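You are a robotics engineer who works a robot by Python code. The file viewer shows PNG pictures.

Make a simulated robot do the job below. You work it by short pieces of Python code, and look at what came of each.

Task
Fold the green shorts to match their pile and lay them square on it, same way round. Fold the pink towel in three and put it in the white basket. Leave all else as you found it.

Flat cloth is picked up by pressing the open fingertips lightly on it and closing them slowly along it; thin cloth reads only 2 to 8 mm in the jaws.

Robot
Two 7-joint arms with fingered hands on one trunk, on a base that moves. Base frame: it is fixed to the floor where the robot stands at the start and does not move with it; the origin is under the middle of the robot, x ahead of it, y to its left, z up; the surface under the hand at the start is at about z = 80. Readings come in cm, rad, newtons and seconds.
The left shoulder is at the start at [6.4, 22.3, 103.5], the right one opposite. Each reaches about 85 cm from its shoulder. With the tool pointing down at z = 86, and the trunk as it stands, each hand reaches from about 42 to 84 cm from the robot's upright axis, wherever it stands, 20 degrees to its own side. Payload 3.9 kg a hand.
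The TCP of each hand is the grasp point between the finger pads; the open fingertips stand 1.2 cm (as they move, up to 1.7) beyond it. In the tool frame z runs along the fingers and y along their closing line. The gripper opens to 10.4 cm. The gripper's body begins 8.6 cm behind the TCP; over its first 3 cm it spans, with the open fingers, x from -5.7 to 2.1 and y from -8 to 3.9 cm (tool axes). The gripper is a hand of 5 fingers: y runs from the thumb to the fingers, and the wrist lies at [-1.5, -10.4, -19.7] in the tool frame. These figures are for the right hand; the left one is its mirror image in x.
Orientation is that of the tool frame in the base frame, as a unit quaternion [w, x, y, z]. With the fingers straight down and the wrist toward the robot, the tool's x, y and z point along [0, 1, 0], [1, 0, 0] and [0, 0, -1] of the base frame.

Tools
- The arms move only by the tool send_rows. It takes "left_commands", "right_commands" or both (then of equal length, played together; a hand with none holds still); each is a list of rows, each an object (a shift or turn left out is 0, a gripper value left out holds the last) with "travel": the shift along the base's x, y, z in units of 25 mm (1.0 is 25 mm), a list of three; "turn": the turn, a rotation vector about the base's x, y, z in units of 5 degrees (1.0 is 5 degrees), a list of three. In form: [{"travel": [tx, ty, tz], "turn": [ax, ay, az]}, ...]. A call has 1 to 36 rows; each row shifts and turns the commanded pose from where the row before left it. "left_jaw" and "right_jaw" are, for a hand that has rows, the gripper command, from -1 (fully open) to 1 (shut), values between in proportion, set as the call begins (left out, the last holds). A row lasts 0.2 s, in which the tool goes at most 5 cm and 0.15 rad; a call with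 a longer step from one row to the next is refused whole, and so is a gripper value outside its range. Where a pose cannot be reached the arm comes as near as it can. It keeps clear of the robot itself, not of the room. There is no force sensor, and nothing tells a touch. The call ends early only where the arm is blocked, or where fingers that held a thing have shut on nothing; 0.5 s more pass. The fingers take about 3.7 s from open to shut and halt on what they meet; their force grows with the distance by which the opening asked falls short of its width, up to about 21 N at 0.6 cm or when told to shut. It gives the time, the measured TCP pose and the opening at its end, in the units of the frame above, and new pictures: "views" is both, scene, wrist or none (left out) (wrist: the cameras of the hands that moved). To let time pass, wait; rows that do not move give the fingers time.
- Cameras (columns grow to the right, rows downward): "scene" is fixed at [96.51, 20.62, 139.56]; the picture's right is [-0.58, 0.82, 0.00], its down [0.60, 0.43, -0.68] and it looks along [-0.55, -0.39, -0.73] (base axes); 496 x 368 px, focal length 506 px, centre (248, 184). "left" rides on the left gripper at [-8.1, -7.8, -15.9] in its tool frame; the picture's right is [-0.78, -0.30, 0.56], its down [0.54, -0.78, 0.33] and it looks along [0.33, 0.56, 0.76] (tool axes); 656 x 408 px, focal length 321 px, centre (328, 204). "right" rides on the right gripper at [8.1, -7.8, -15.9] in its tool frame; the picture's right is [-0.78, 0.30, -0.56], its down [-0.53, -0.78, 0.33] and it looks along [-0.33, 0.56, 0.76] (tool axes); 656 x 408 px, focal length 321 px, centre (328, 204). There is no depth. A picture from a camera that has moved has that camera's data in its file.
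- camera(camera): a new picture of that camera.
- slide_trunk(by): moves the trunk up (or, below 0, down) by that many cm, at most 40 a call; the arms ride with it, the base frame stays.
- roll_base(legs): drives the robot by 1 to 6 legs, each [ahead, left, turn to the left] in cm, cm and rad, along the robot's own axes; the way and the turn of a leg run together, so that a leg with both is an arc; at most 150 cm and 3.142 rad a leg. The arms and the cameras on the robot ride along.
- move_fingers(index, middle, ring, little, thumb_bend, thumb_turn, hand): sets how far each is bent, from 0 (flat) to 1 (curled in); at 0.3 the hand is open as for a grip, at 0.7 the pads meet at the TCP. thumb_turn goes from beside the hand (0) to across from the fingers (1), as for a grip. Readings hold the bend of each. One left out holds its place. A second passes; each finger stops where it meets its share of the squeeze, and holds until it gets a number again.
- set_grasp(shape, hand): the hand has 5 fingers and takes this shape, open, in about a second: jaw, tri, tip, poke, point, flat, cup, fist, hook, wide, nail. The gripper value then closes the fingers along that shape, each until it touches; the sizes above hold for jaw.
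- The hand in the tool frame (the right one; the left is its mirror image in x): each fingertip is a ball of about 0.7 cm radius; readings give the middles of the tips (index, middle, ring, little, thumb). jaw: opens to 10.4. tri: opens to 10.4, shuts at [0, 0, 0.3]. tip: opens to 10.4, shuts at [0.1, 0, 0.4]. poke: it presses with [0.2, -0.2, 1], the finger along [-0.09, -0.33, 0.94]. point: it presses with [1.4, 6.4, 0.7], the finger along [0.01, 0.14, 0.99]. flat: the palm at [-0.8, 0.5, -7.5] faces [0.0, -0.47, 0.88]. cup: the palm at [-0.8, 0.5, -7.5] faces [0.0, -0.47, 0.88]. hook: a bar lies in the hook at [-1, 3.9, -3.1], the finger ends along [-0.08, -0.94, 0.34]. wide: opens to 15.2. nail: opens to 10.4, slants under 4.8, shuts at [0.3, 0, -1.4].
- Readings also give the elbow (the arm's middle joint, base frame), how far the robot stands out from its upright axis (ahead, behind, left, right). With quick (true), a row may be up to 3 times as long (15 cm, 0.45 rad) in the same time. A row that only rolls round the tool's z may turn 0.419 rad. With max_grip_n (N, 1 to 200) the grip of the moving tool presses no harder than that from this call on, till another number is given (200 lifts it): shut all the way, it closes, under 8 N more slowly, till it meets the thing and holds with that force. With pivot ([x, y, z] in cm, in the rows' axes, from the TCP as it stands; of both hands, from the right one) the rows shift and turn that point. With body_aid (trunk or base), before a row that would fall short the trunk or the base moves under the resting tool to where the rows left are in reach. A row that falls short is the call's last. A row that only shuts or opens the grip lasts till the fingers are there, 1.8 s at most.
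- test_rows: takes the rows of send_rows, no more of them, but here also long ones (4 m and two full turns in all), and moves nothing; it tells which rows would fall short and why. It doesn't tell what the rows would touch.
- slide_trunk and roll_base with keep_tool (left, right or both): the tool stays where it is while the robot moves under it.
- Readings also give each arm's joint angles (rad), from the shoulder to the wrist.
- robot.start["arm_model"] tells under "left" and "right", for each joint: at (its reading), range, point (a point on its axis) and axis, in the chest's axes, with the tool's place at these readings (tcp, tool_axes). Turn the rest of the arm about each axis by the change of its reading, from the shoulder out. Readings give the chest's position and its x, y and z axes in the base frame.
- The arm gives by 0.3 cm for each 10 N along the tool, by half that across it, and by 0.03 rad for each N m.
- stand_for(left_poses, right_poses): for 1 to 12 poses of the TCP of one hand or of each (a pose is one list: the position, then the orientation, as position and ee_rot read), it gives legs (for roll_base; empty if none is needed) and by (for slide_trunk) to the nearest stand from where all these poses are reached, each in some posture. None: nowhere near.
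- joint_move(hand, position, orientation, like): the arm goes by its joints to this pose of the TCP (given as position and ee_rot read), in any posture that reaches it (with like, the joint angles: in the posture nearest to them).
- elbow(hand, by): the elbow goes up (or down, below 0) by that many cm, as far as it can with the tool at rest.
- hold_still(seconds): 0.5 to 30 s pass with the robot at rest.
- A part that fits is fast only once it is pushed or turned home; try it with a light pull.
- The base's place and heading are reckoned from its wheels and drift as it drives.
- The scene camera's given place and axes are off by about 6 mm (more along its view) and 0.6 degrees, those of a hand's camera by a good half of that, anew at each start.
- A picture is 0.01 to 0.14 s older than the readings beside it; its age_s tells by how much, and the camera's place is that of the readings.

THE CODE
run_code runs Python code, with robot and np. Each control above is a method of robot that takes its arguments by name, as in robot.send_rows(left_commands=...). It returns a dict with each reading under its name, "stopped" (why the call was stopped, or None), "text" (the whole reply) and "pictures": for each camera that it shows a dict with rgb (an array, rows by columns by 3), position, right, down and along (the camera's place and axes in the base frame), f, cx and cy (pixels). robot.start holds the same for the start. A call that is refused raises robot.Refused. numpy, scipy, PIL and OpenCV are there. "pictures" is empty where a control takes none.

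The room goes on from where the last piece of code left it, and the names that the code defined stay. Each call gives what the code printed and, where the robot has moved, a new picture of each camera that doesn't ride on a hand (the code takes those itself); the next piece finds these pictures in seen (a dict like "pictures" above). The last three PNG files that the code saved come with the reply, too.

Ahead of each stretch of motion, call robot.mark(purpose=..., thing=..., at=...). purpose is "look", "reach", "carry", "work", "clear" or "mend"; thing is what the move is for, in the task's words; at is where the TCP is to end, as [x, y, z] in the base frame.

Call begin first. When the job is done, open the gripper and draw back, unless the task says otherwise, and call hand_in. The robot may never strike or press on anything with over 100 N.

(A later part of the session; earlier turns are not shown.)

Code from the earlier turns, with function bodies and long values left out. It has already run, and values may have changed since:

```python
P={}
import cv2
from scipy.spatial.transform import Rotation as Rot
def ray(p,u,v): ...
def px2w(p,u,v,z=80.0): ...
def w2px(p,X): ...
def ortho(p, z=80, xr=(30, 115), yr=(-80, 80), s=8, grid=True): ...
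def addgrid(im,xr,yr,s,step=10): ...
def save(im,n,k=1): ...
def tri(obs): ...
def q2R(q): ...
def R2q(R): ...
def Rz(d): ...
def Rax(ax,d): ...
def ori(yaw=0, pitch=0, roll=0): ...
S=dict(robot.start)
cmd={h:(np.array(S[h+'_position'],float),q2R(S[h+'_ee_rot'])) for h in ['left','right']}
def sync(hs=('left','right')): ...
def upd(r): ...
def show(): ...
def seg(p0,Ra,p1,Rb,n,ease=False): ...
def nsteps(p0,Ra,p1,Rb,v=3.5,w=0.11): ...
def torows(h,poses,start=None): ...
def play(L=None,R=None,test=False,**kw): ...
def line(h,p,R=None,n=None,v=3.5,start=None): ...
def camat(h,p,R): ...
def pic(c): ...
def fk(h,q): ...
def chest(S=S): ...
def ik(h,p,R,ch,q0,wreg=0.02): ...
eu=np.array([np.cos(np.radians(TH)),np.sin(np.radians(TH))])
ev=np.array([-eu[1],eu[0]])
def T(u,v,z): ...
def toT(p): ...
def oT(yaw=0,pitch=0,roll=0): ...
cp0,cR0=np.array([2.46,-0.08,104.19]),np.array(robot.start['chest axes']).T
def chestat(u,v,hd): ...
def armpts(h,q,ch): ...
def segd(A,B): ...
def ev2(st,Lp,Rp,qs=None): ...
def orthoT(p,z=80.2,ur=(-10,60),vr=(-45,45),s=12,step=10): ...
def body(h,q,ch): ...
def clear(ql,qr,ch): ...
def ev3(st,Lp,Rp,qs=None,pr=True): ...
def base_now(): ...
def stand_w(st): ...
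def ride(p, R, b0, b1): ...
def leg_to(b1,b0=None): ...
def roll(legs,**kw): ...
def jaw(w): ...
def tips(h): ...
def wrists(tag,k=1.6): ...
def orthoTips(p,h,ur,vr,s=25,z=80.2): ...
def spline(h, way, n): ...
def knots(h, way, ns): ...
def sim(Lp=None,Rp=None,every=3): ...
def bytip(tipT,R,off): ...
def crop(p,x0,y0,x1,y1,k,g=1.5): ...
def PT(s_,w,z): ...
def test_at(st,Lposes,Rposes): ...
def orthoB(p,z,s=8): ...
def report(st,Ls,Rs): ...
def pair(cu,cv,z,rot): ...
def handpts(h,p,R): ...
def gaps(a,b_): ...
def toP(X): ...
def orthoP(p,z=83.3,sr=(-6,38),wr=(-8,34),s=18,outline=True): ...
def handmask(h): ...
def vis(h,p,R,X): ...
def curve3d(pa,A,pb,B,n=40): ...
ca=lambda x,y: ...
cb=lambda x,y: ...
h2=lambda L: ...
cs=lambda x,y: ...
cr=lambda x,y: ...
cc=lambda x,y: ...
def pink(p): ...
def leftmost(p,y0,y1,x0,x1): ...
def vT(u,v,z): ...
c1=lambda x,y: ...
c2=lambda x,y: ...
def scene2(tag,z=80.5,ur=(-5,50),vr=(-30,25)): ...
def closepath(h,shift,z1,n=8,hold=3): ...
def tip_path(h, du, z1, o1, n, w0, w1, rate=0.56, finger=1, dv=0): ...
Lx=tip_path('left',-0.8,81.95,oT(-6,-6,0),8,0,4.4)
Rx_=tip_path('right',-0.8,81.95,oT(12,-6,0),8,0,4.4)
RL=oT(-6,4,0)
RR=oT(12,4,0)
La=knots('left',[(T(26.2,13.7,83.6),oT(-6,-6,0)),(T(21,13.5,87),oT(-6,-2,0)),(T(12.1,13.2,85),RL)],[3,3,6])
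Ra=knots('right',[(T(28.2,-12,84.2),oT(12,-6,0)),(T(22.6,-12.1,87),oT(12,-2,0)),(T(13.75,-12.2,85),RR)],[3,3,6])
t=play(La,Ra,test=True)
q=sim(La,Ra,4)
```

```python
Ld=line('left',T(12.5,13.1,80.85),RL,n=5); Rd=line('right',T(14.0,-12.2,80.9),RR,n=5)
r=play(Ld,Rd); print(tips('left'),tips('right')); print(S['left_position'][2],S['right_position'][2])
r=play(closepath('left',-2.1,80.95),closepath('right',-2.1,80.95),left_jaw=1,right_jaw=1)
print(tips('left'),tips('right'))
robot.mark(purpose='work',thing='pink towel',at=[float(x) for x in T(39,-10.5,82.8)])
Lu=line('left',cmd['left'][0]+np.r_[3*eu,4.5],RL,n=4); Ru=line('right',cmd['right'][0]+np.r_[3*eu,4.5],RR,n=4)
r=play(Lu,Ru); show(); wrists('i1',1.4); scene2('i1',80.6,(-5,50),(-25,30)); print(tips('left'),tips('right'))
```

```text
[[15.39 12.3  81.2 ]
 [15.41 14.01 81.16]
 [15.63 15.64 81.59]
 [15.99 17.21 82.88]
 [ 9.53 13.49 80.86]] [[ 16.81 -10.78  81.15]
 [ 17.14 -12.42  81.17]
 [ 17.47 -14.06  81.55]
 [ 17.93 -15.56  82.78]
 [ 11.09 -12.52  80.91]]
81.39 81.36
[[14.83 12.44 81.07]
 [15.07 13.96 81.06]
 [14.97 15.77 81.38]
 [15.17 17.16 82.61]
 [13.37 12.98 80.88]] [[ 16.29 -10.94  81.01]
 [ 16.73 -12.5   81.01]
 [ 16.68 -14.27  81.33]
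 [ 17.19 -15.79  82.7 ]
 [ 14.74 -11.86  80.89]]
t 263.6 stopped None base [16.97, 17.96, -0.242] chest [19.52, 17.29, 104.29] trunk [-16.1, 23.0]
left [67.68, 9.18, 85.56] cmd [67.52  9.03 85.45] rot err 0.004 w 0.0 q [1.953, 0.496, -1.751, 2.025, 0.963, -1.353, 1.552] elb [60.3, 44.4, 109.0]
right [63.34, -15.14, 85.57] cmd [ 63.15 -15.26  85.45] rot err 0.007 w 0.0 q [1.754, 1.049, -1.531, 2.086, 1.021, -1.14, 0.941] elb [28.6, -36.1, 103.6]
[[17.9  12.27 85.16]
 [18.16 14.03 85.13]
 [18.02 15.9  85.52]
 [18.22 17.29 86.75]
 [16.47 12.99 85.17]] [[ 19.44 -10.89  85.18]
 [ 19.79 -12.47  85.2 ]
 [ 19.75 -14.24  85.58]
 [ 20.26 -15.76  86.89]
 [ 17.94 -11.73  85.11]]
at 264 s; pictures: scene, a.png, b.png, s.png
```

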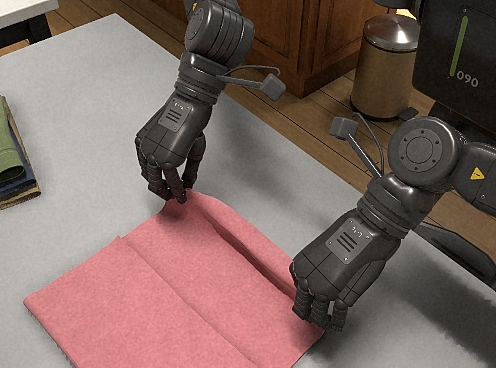

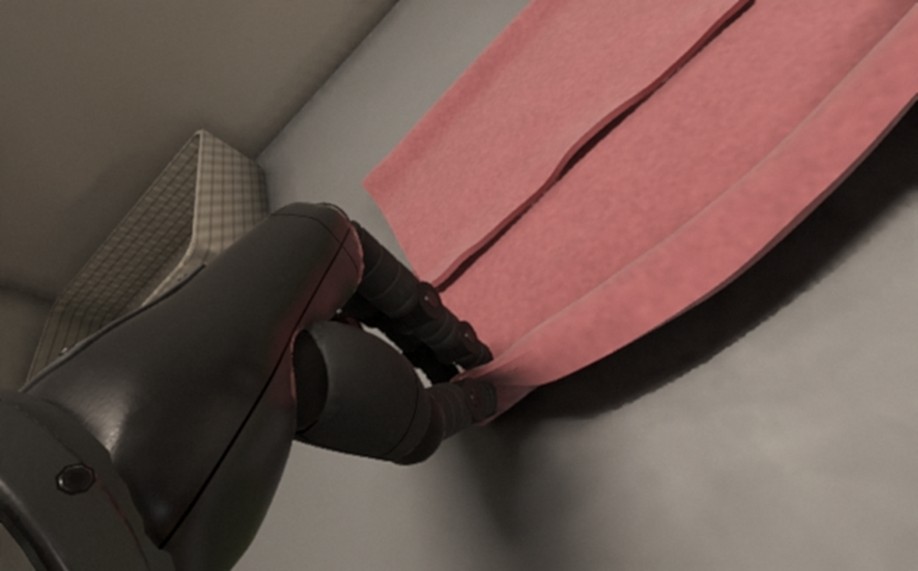

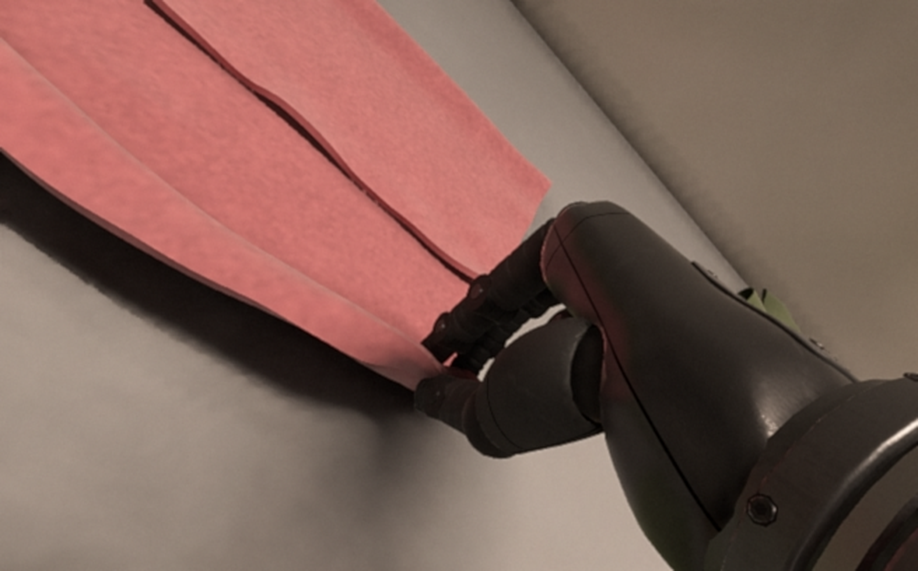

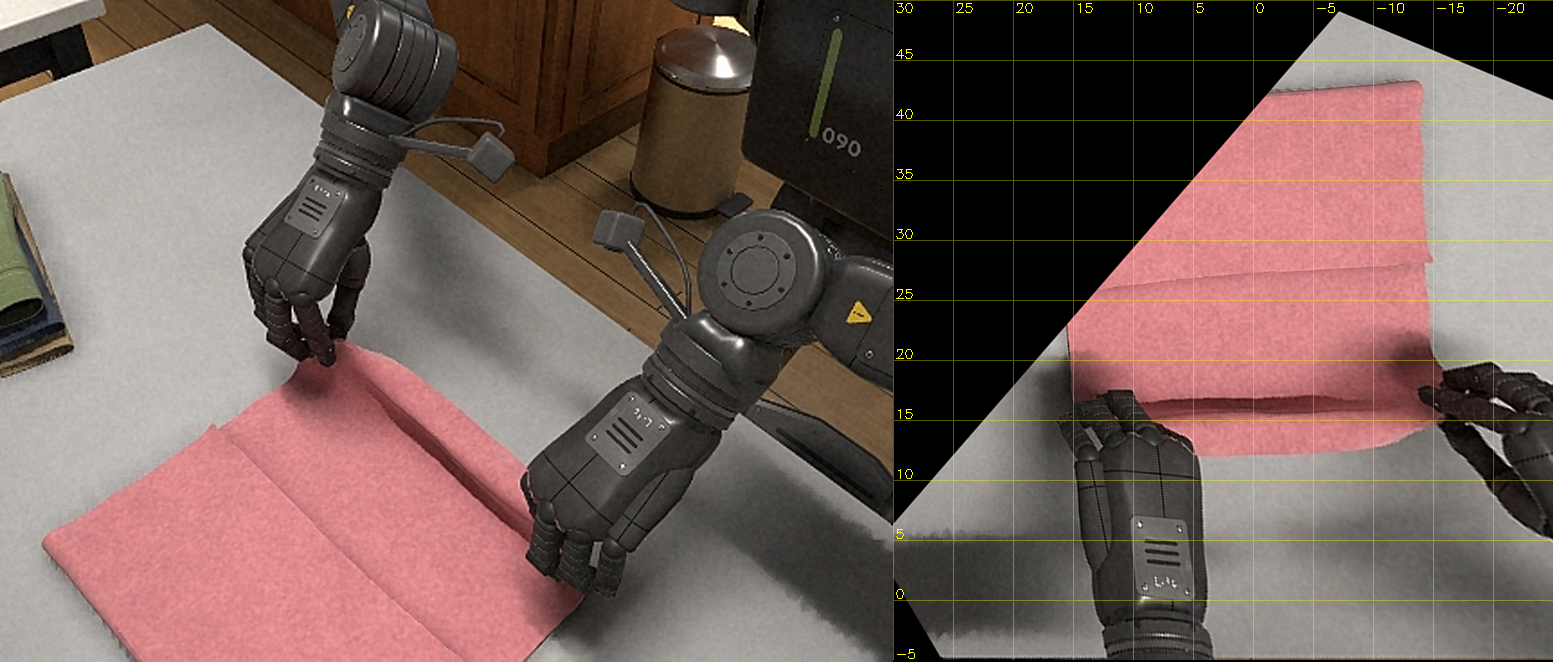

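```python
Lx=knots('left',[(T(25.8,13.6,91.8),oT(-5,-2,0)),(T(34.9,14.1,83.0),oT(-4,-10,0))],[6,8])
Rx_=knots('right',[(T(27.8,-11.1,92.0),oT(12,-2,0)),(T(37.2,-10.6,83.0),oT(12,-10,0))],[6,8])
t=play(Lx,Rx_,test=True); sim(Lx,Rx_,4)
print([round(float(np.linalg.norm(a[0]-b[0])),2) for a,b in zip(Lx,Rx_)], np.linalg.norm(cmd['left'][0]-cmd['right'][0]))
print([round(float(np.hypot(toT(p)[0]-25.3,p[2]-0.35-80.4)),1) for p,R in Lx])
if 'every row' in t['text']:
    r=play(Lx,Rx_); show(); wrists('i2',1.4); scene2('i2',81.0,(-5,50),(-25,30)); print(tips('left'),tips('right'))
```

```text
every row is in reach
left fingertips at the last pose, as now bent (base frame): [[84.7, 5.5, 82.7], [85.3, 7.2, 82.7], [85.6, 8.9, 83.0], [86.5, 10.2, 84.2], [83.5, 6.6, 82.9]]
right fingertips at the last pose, as now bent (base frame): [[81.6, -17.6, 82.6], [81.6, -19.3, 82.6], [81.2, -21.0, 83.1], [81.5, -22.6, 84.2], [79.9, -18.1, 82.9]]
3  l err 0.0 elb [  2.  44. 111.] wr [ 13.  16. 111.] r err 0.0 elb [ -5. -37. 106.] wr [ 15. -15. 111.] clr 5.1
7  l err 0.0 elb [  3.  42. 110.] wr [ 19.  16. 112.] r err 0.0 elb [ -2. -33. 106.] wr [ 22. -14. 112.] clr 4.7
11  l err 0.0 elb [  5.  38. 107.] wr [ 25.  16. 108.] r err 0.0 elb [  1. -28. 105.] wr [ 28. -14. 108.] clr 4.3
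13  l err 0.0 elb [  5.  36. 105.] wr [ 28.  16. 104.] r err 0.0 elb [  3. -25. 103.] wr [ 31. -14. 104.] clr 4.1
[24.71, 24.72, 24.74, 24.76, 24.77, 24.78, 24.79, 24.8, 24.81, 24.81, 24.81, 24.81, 24.81, 24.81] 24.68741851018376
[9.1, 9.4, 10.0, 10.5, 10.9, 11.1, 11.1, 11.0, 10.7, 10.4, 10.1, 9.8, 9.6, 9.9]
t 267.4 stopped None base [16.97, 17.96, -0.242] chest [19.69, 17.27, 104.22] trunk [-16.1, 23.0]
left [84.78, 6.28, 83.07] cmd [84.64  6.15 83.  ] rot err 0.003 w 0.0 q [1.831, 0.206, -1.682, 1.002, 1.344, -1.183, 0.801] elb [61.1, 34.9, 105.7]
right [81.25, -18.28, 83.01] cmd [ 81.06 -18.4   83.  ] rot err 0.006 w 0.0 q [1.738, 0.45, -1.482, 0.937, 1.37, -1.168, 0.288] elb [44.2, -24.6, 103.1]
[[35.17 13.67 82.56]
 [35.3  15.47 82.63]
 [35.22 17.11 83.04]
 [35.68 18.48 84.22]
 [33.81 14.24 82.79]] [[ 37.44  -9.63  82.58]
 [ 37.85 -11.33  82.56]
 [ 37.92 -13.08  83.02]
 [ 38.74 -14.52  84.24]
 [ 36.01 -10.6   82.87]]
at 268 s; pictures: scene, a.png, b.png, s.png
```

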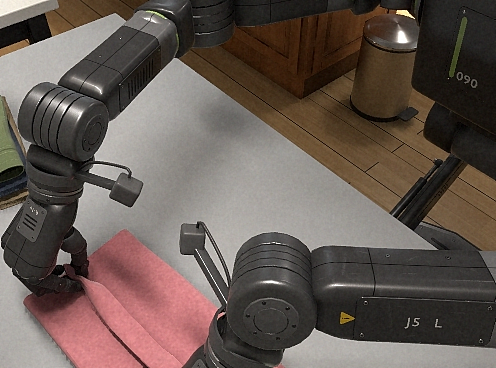

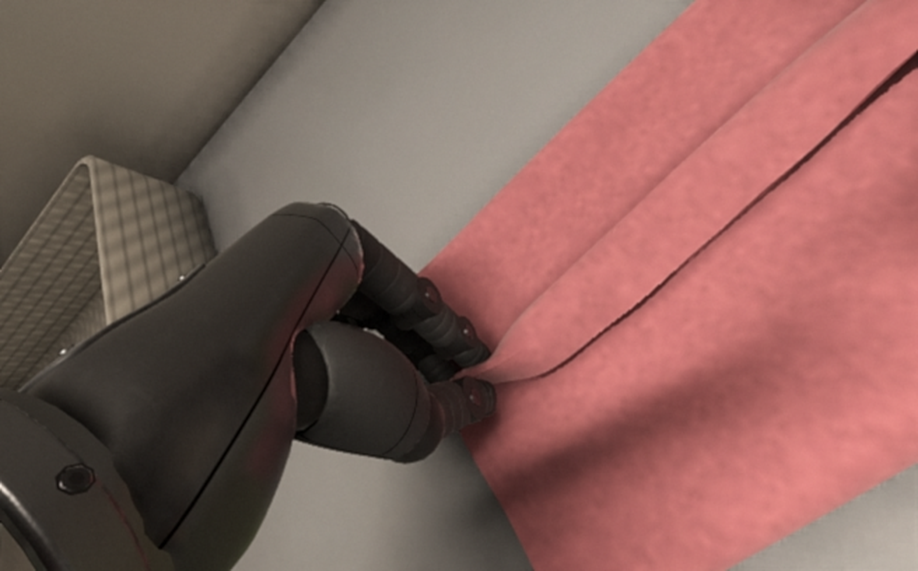

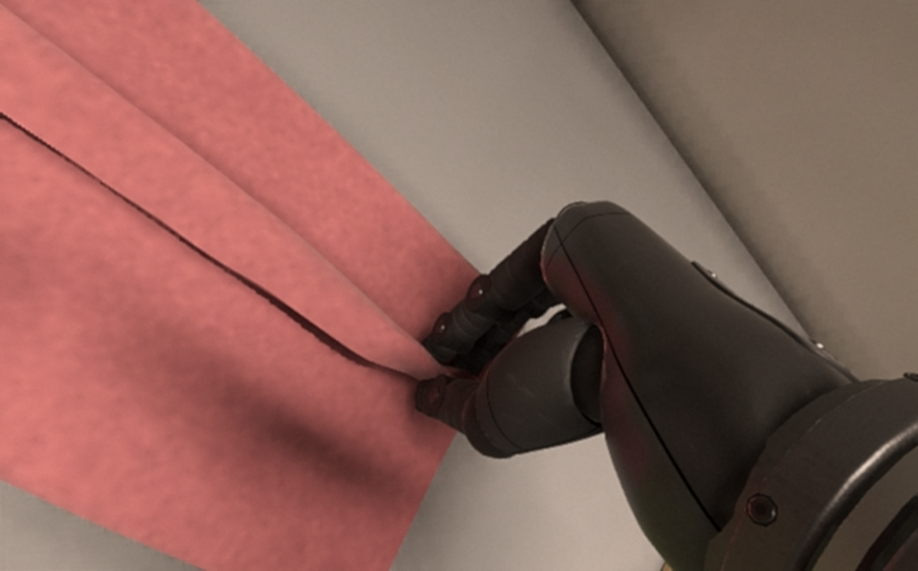

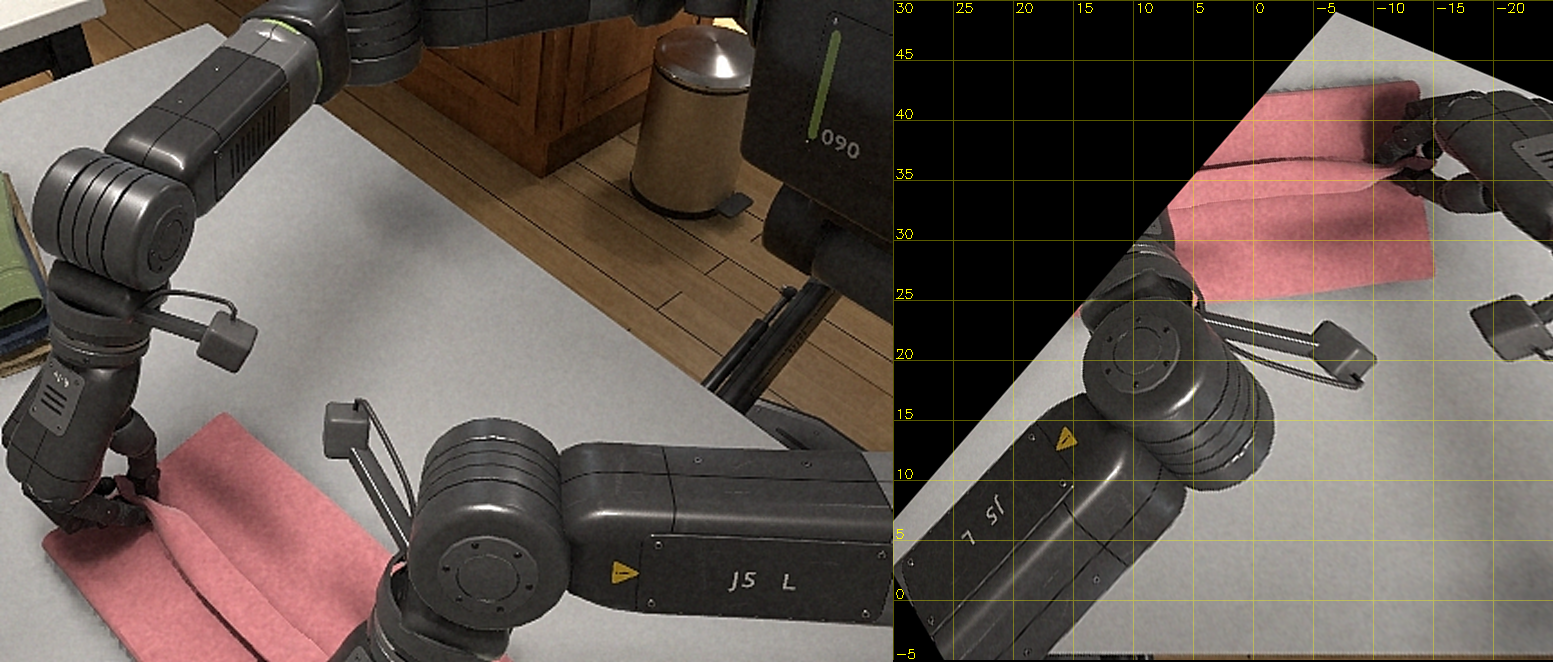

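```python
Lx=line('left',T(36.4,14.15,83.1),oT(-4,-10,0),n=3); Rx_=line('right',T(38.2,-10.55,83.1),oT(12,-10,0),n=3)
r=play(Lx,Rx_)
Lx=tip_path('left',0.6,83.1,oT(-4,8,0),8,0,4.8,finger=-1); Rx_=tip_path('right',0.6,83.1,oT(12,8,0),8,0,4.8,finger=-1)
t=play(Lx,Rx_,test=True)
if 'every row' in t['text']:
    robot.mark(purpose='clear',thing='pink towel',at=[float(x) for x in Rx_[-1][0]])
    r=play(Lx,Rx_,left_jaw=jaw(6),right_jaw=jaw(6)); show(); wrists('i3',1.4); scene2('i3',81.0,(-5,50),(-25,30)); print(tips('left'),tips('right'))
```

```text
every row is in reach
left fingertips at the last pose, as now bent (base frame): [[89.0, 4.5, 83.5], [89.6, 6.2, 83.5], [89.7, 7.8, 83.8], [90.2, 9.2, 85.1], [87.8, 5.4, 83.3]]
right fingertips at the last pose, as now bent (base frame): [[85.3, -18.0, 83.5], [85.4, -19.7, 83.5], [84.9, -21.4, 83.9], [84.9, -23.0, 85.1], [83.7, -18.6, 83.3]]
t 270.9 stopped None base [16.97, 17.96, -0.242] chest [19.66, 17.27, 104.29] trunk [-16.1, 23.0]
left [88.84, 5.14, 83.92] cmd [88.72  5.06 83.79] rot err 0.005 w 5.96 q [1.836, 0.26, -1.763, 1.134, 1.045, -0.953, 1.052] elb [61.2, 36.7, 105.7]
right [84.99, -18.72, 83.94] cmd [ 84.77 -18.79  83.79] rot err 0.005 w 5.87 q [1.702, 0.55, -1.508, 1.11, 1.185, -0.843, 0.466] elb [42.1, -27.1, 102.1]
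[[42.91 13.22 83.99]
 [43.09 14.92 83.99]
 [43.17 16.63 84.5 ]
 [43.2  18.12 85.64]
 [35.52 14.33 83.1 ]] [[ 44.57  -8.63  84.07]
 [ 44.98 -10.31  84.15]
 [ 45.34 -11.88  84.42]
 [ 45.6  -13.42  85.73]
 [ 37.41 -10.74  83.03]]
at 271 s; pictures: scene, a.png, b.png, s.png
```

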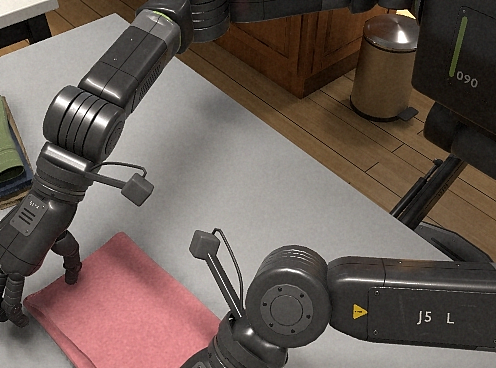

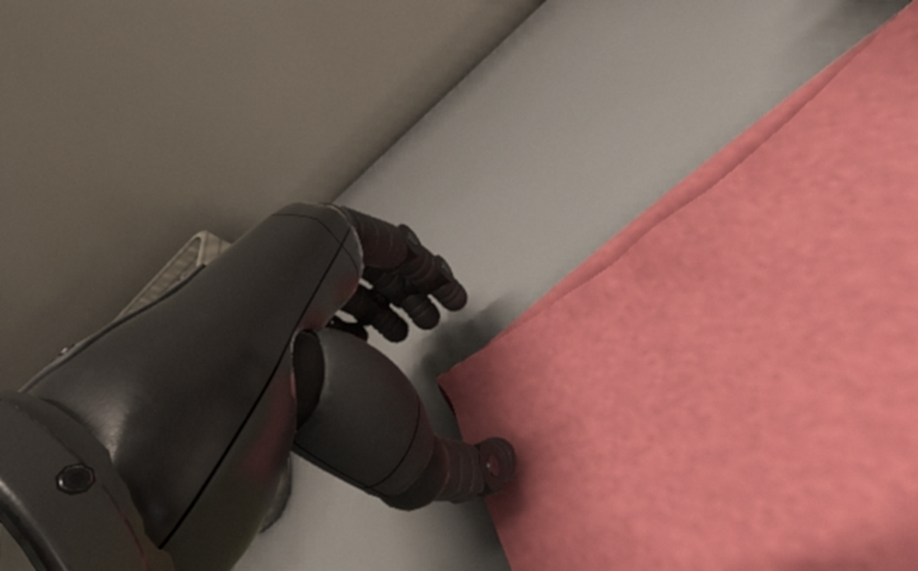

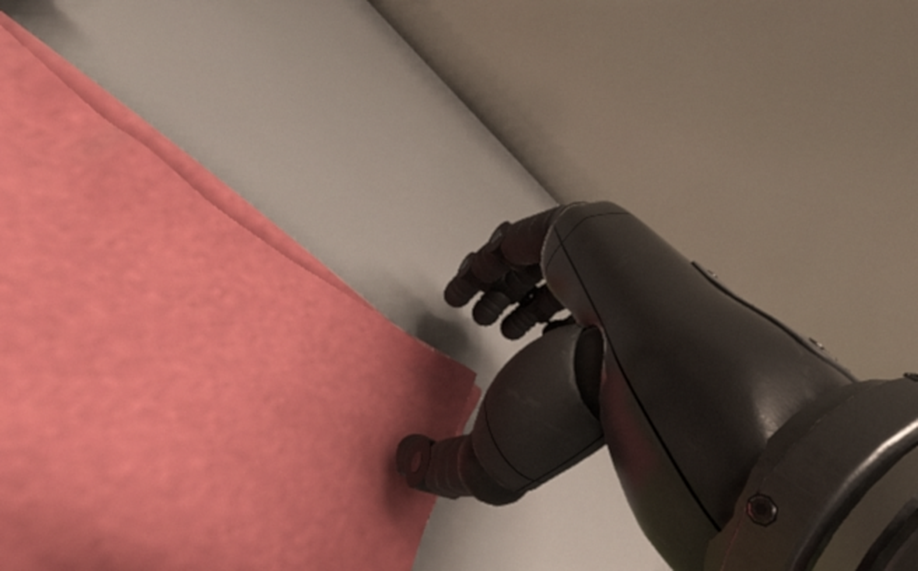

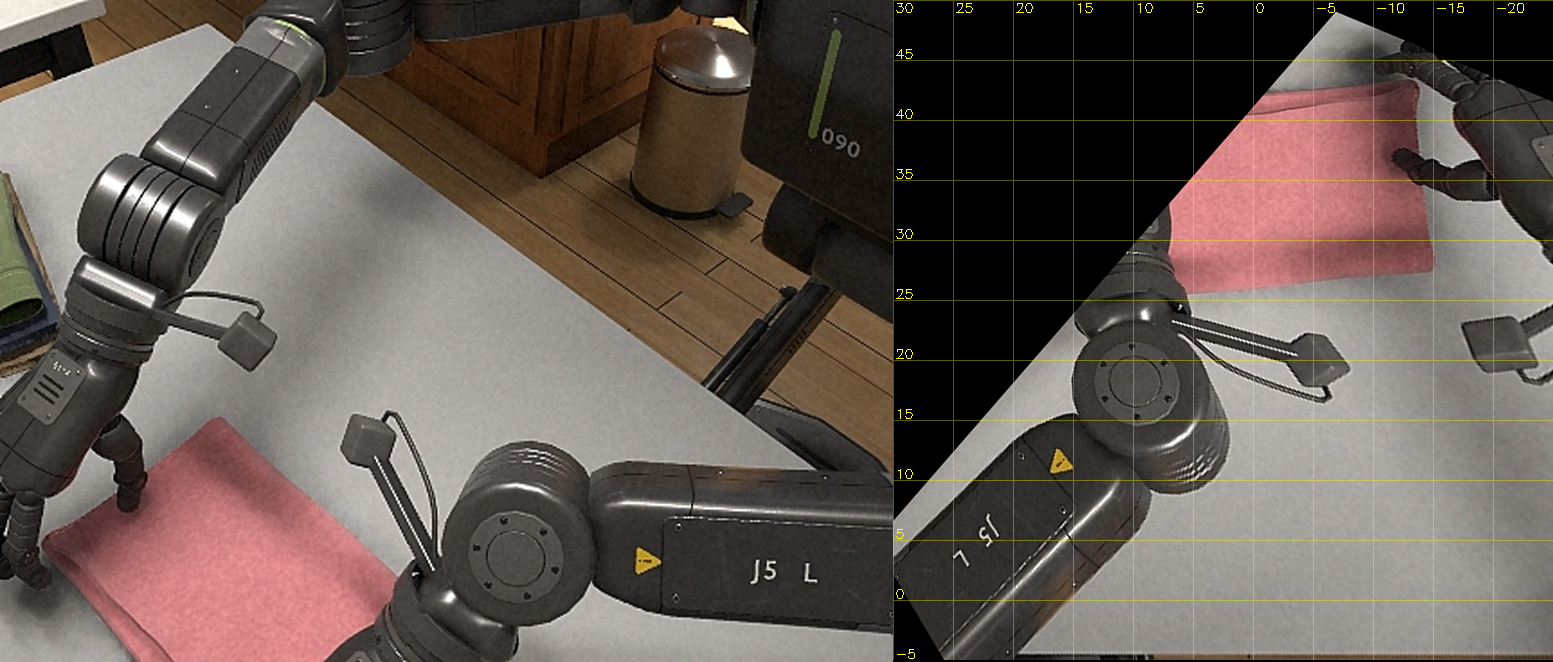

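```python
print(list(P.keys()))
print({k:v for k,v in S.items() if k not in ('pictures','text') and not k.startswith('left') and not k.startswith('right')})
print(cp0,cR0)
save(np.hstack([P['lefth8']['rgb'][60:330,0:260],P['lefti1']['rgb'][60:330,0:260],P['lefti2']['rgb'][60:330,0:260]]),'a.png',2)
Lf_=[(T(48,55.8,84),oT(0,12,0)),(T(58,55.8,95),oT(0,45,0))]; Rf_=[(T(48,38,84),oT(20,12,0)),(T(58,38,95),oT(20,45,0))]
def pq(p,R):
    q=Rot.from_matrix(R).as_quat(); return [float(x) for x in np.r_[p,q[3],q[:3]]]
r=robot.stand_for(left_poses=[pq(*x) for x in Lf_],right_poses=[pq(*x) for x in Rf_]); print(r['text'])
```

```text
['scene', 'left', 'right', 'r1', 's1', 'left2', 'right2', 'left3', 'right3', 'left4', 'right4', 'left5', 'right5', 'left6', 'right6', 'left7', 'right7', 'left8', 'right8', 'left9', 'right9', 's9', 'left10', 'right10', 'left11', 'right11', 'left12', 'right12', 'left13', 'right13', 'left14', 'right14', 's15a', 'left15', 'right15', 'left16', 'right16', 'left17', 'right17', 'left18', 'right18', 'left19', 'right19', 'left20', 'right20', 'left21a', 'right21a', 'left21', 'right21', 'left22', 'right22', 'left23', 'right23', 'left24', 'left25', 'right25', 'left26', 'right26', 'left27', 'right27', 's27', 'left28', 'right28', 's28', 'left29', 'right29', 's29', 'left30', 'right30', 's30', 'right31', 'right34', 'right35', 'left36', 'right36', 's36', 's_l1', 'leftl2', 'rightl2', 's_l2', 'leftl3', 'rightl3', 's_l3', 'leftf1', 'rightf1', 's_f1', 'leftf2', 'rightf2', 's_f2', 'leftm1', 'rightm1', 'leftm2', 'rightm2', 'leftm3', 'rightm3', 's_m3', 'leftm4', 'rightm4', 's_m4', 'leftm5', 'rightm5', 's_m5', 'leftm6', 'rightm6', 's_m6', 'leftm7', 'rightm7', 's_m7', 'leftg1', 'rightg1', 'leftg2', 'rightg2', 's_g2', 'lefth1', 'righth1', 's_h1', 'lefth2', 'righth2', 's_h2', 'lefth3',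 'righth3', 's_h3', 'lefth4', 'righth4', 's_h4', 'lefth5', 'righth5', 's_h5', 'lefth6', 'righth6', 's_h6', 'lefth7', 'righth7', 's_h7', 'lefth8', 'righth8', 's_h8', 'lefth9', 'righth9', 'lefti1', 'righti1', 's_i1', 'lefti2', 'righti2', 's_i2', 'lefti3', 'righti3', 's_i3']
{'stopped': None, 'time': 270.9, 'trunk travel left (down, up)': [-16.1, 23.0], 'robot x, y, heading': [16.97, 17.96, -0.242], 'stands out': [82.0, 43.0, 36.0, 45.0], 'chest position': [19.66, 17.27, 104.29], 'chest axes': [[0.9525, -0.2381, -0.1897], [0.2426, 0.9701, 0.0008], [0.1839, -0.0467, 0.9818]], 'arm_model': {'left': {'at': [1.83417, 0.59795, -1.15035, 1.6729, 1.11387, -1.68302, 0.95155], 'range': [[-1.15192, 2.96706], [-0.40143, 2.56563], [-2.56563, 2.56563], [0.03491, 2.51327], [-2.86234, 2.86234], [-2.00713, 2.00713], [-3.00197, 3.00197]], 'point': [[3.73, 15.4, 0.02], [3.73, 22.35, 0.02], [11.57, 27.89, 2.15], [30.63, 39.29, 8.18], [35.25, 32.44, 13.6], [41.53, 15.83, 23.97], [45.61, 15.83, 20.29]], 'axis': [[-0.0001, -1.0, 0.0005], [-0.2628, 0.0005, 0.9648], [-0.7975, -0.563, -0.217], [0.4616, -0.3377, -0.8203], [-0.3052, 0.8078, -0.5043], [-0.5439, -0.5826, -0.604], [-0.7426, -0.0011, 0.6697]], 'slides': [False, False, False, False, False, False, False], 'tcp': [55.54, 14.34, 6.59], 'tool_axes': [[-0.0025, 1.0, -0.0012], [0.9818, 0.0027, 0.19], [0.19, -0.0007, -0.9818]]}, 'right': {'at': [1.36589, 0.8676, -0.7854, 2.00102, -2.16159, 1.70658, -2.30715], 'range': [[-1.15192, 2.96706], [-0.40143, 2.56563], [-2.56563, 2.56563], [0.03491, 2.51327], [-2.86234, 2.86234], [-2.00713, 2.00713], [-3.00197, 3.00197]], 'point': [[3.73, -15.31, 0.03], [3.73, -22.26, 0.04], [9.95, -29.75, -1.24], [25.82, -46.33, -3.04], [30.87, -40.24, 2.87], [37.97, -25.14, 14.9], [42.06, -25.15, 11.22]], 'axis': [[-0.0001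, -1.0, 0.0005], [-0.201, -0.0004, -0.9796], [0.6334, -0.7629, -0.1296], [-0.3862, -0.4568, 0.8013], [0.3453, 0.734, 0.5848], [-0.4952, 0.6719, -0.5508], [0.7431, -0.0009, -0.6692]], 'slides': [False, False, False, False, False, False, False], 'tcp': [51.99, -23.66, -2.47], 'tool_axes': [[0.0009, 1.0, -0.0003], [0.9816, -0.0008, 0.1908], [0.1908, -0.0005, -0.9816]]}}}
[ 2.4600e+00 -8.0000e-02  1.0419e+02] [[ 9.818e-01  0.000e+00  1.900e-01]
 [ 1.000e-04  1.000e+00 -5.000e-04]
 [-1.900e-01  5.000e-04  9.818e-01]]
legs: [[22.5, 22.5, 0.0]]
by: 10.0
at 271 s; pictures: scene, a.png
```

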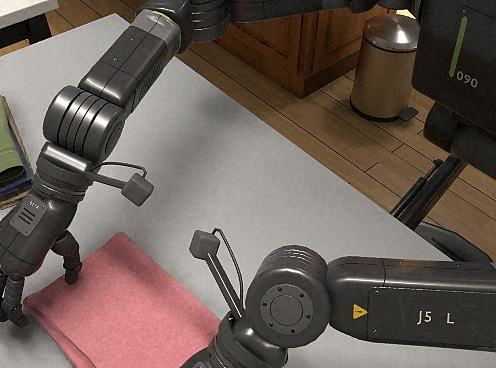

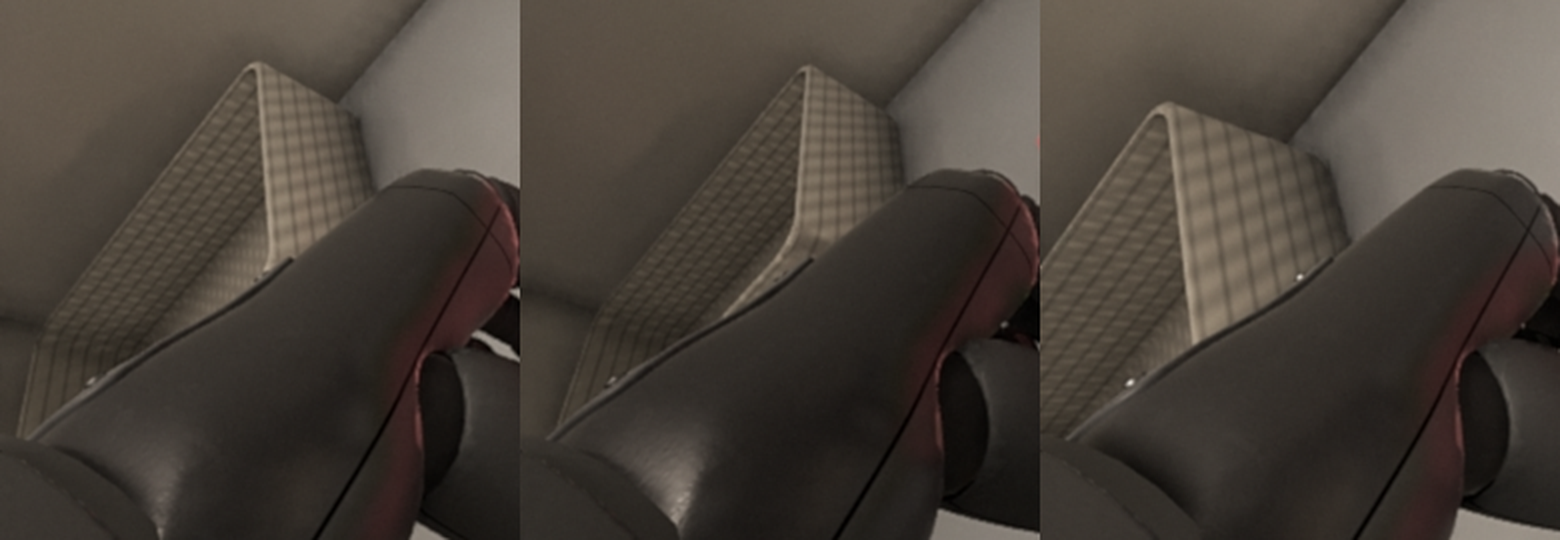

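```python
def sheet(keys,name,cols=4,k=0.6,g=1.5):
    ims=[]
    for kk in keys:
        im=np.clip(P[kk]['rgb'].astype(float)*g,0,255).astype(np.uint8); im=cv2.resize(im,(int(656*k),int(408*k)),interpolation=cv2.INTER_AREA).copy()
        cv2.putText(im,kk,(4,14),0,0.5,(255,255,0),1); ims.append(im)
    while len(ims)%cols: ims.append(np.zeros_like(ims[0]))
    save(np.vstack([np.hstack(ims[i:i+cols]) for i in range(0,len(ims),cols)]),name)
lk=[k for k in P if k.startswith('left')]; rk=[k for k in P if k.startswith('right')]
sheet(lk[:16],'a.png'); sheet(lk[16:32],'b.png'); sheet(rk[:4]+rk[-34:-26]+['lefth4','lefth3','lefth2','righth3'],'o.png')
```

```text
at 271 s; pictures: a.png, b.png, o.png
```

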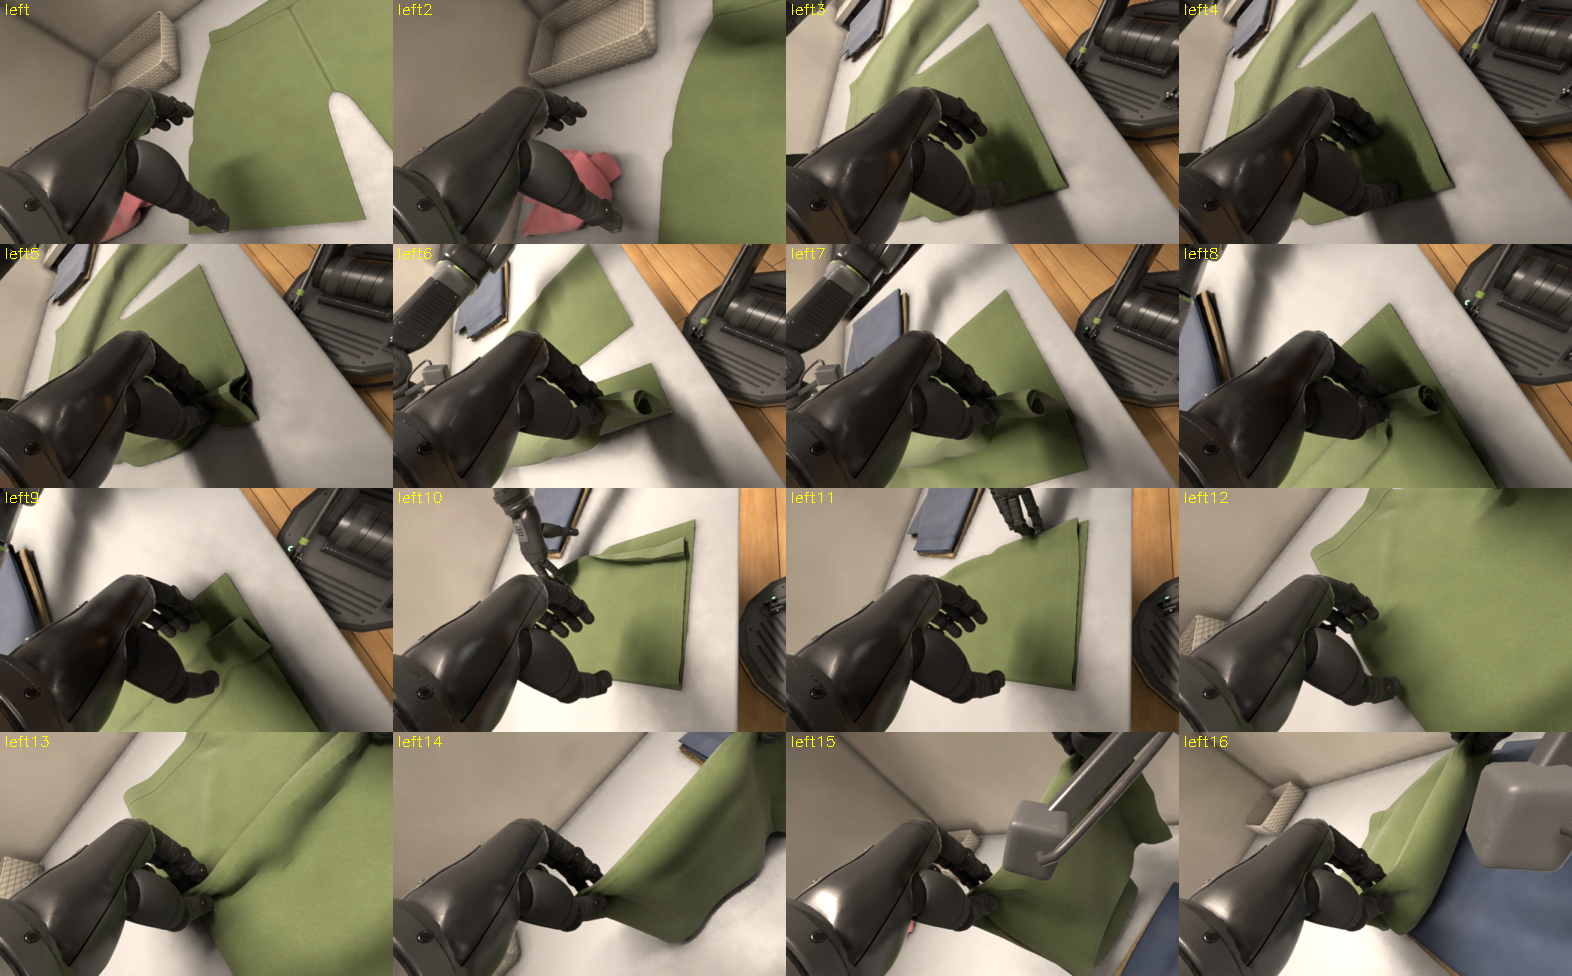

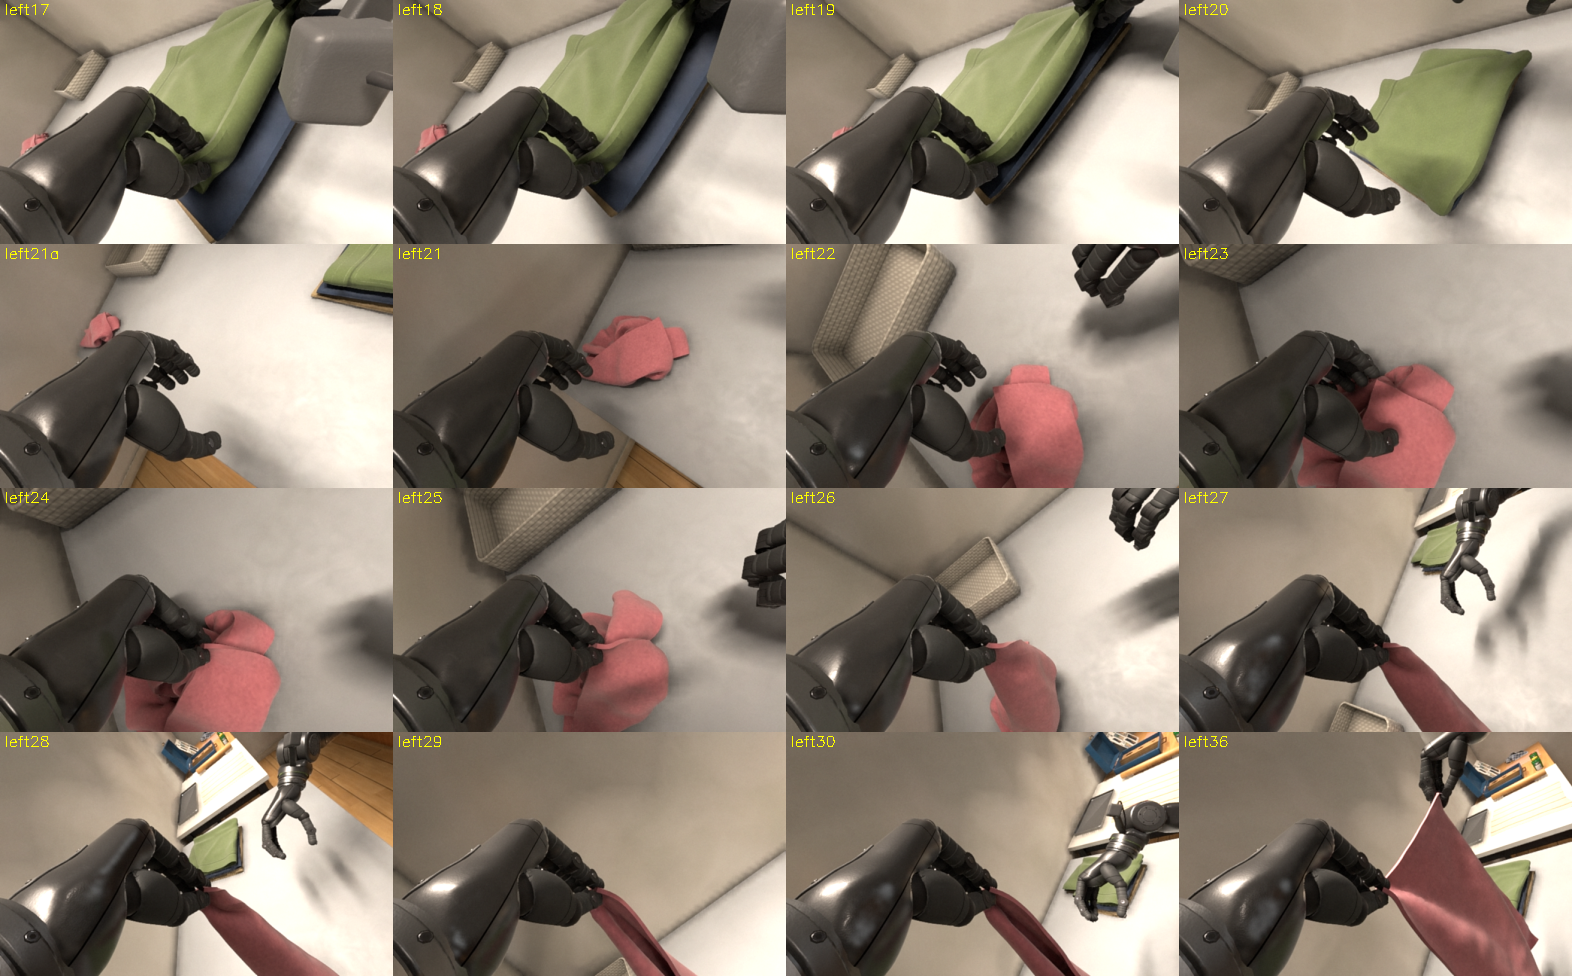

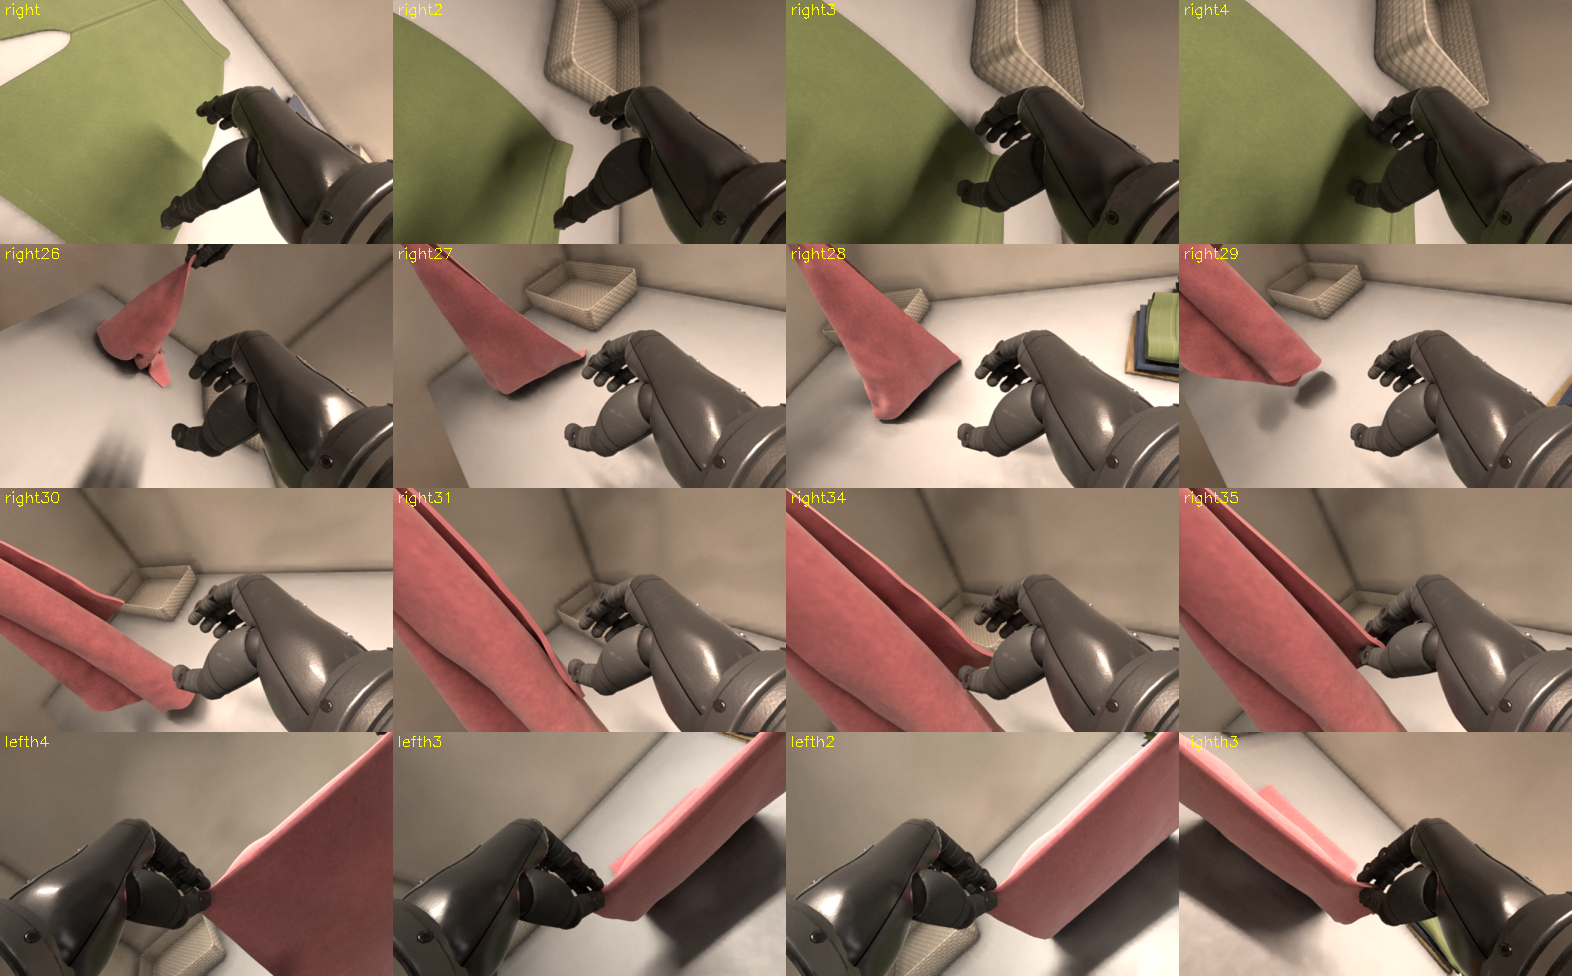

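```python
def br(im,g=1.5): return np.clip(im.astype(float)*g,0,255).astype(np.uint8)
ks=['left2','right27','left22','right2','left','lefth4']
ims=[br(orthoT(P[k],88.3,(33,70),(24,72),11,5)) for k in ks]
save(np.vstack([np.hstack(ims[:3]),np.hstack(ims[3:])]),'a.png')
ims=[br(orthoT(P[k],80.3,(33,70),(24,72),11,5)) for k in ks]
save(np.vstack([np.hstack(ims[:3]),np.hstack(ims[3:])]),'b.png')
for k in ks: print(k,np.round(toT(P[k]['position']),1),P[k]['position'][2])
```

```text
left2 [10.4 21.3] 115.91
right27 [14.3 -6.2] 116.06
left22 [10.7 37.5] 111.49
right2 [24.4 10.5] 108.44
left [2.2 6.2] 115.88
lefth4 [-4.8 10.3] 135.06
at 271 s; pictures: a.png, b.png
```

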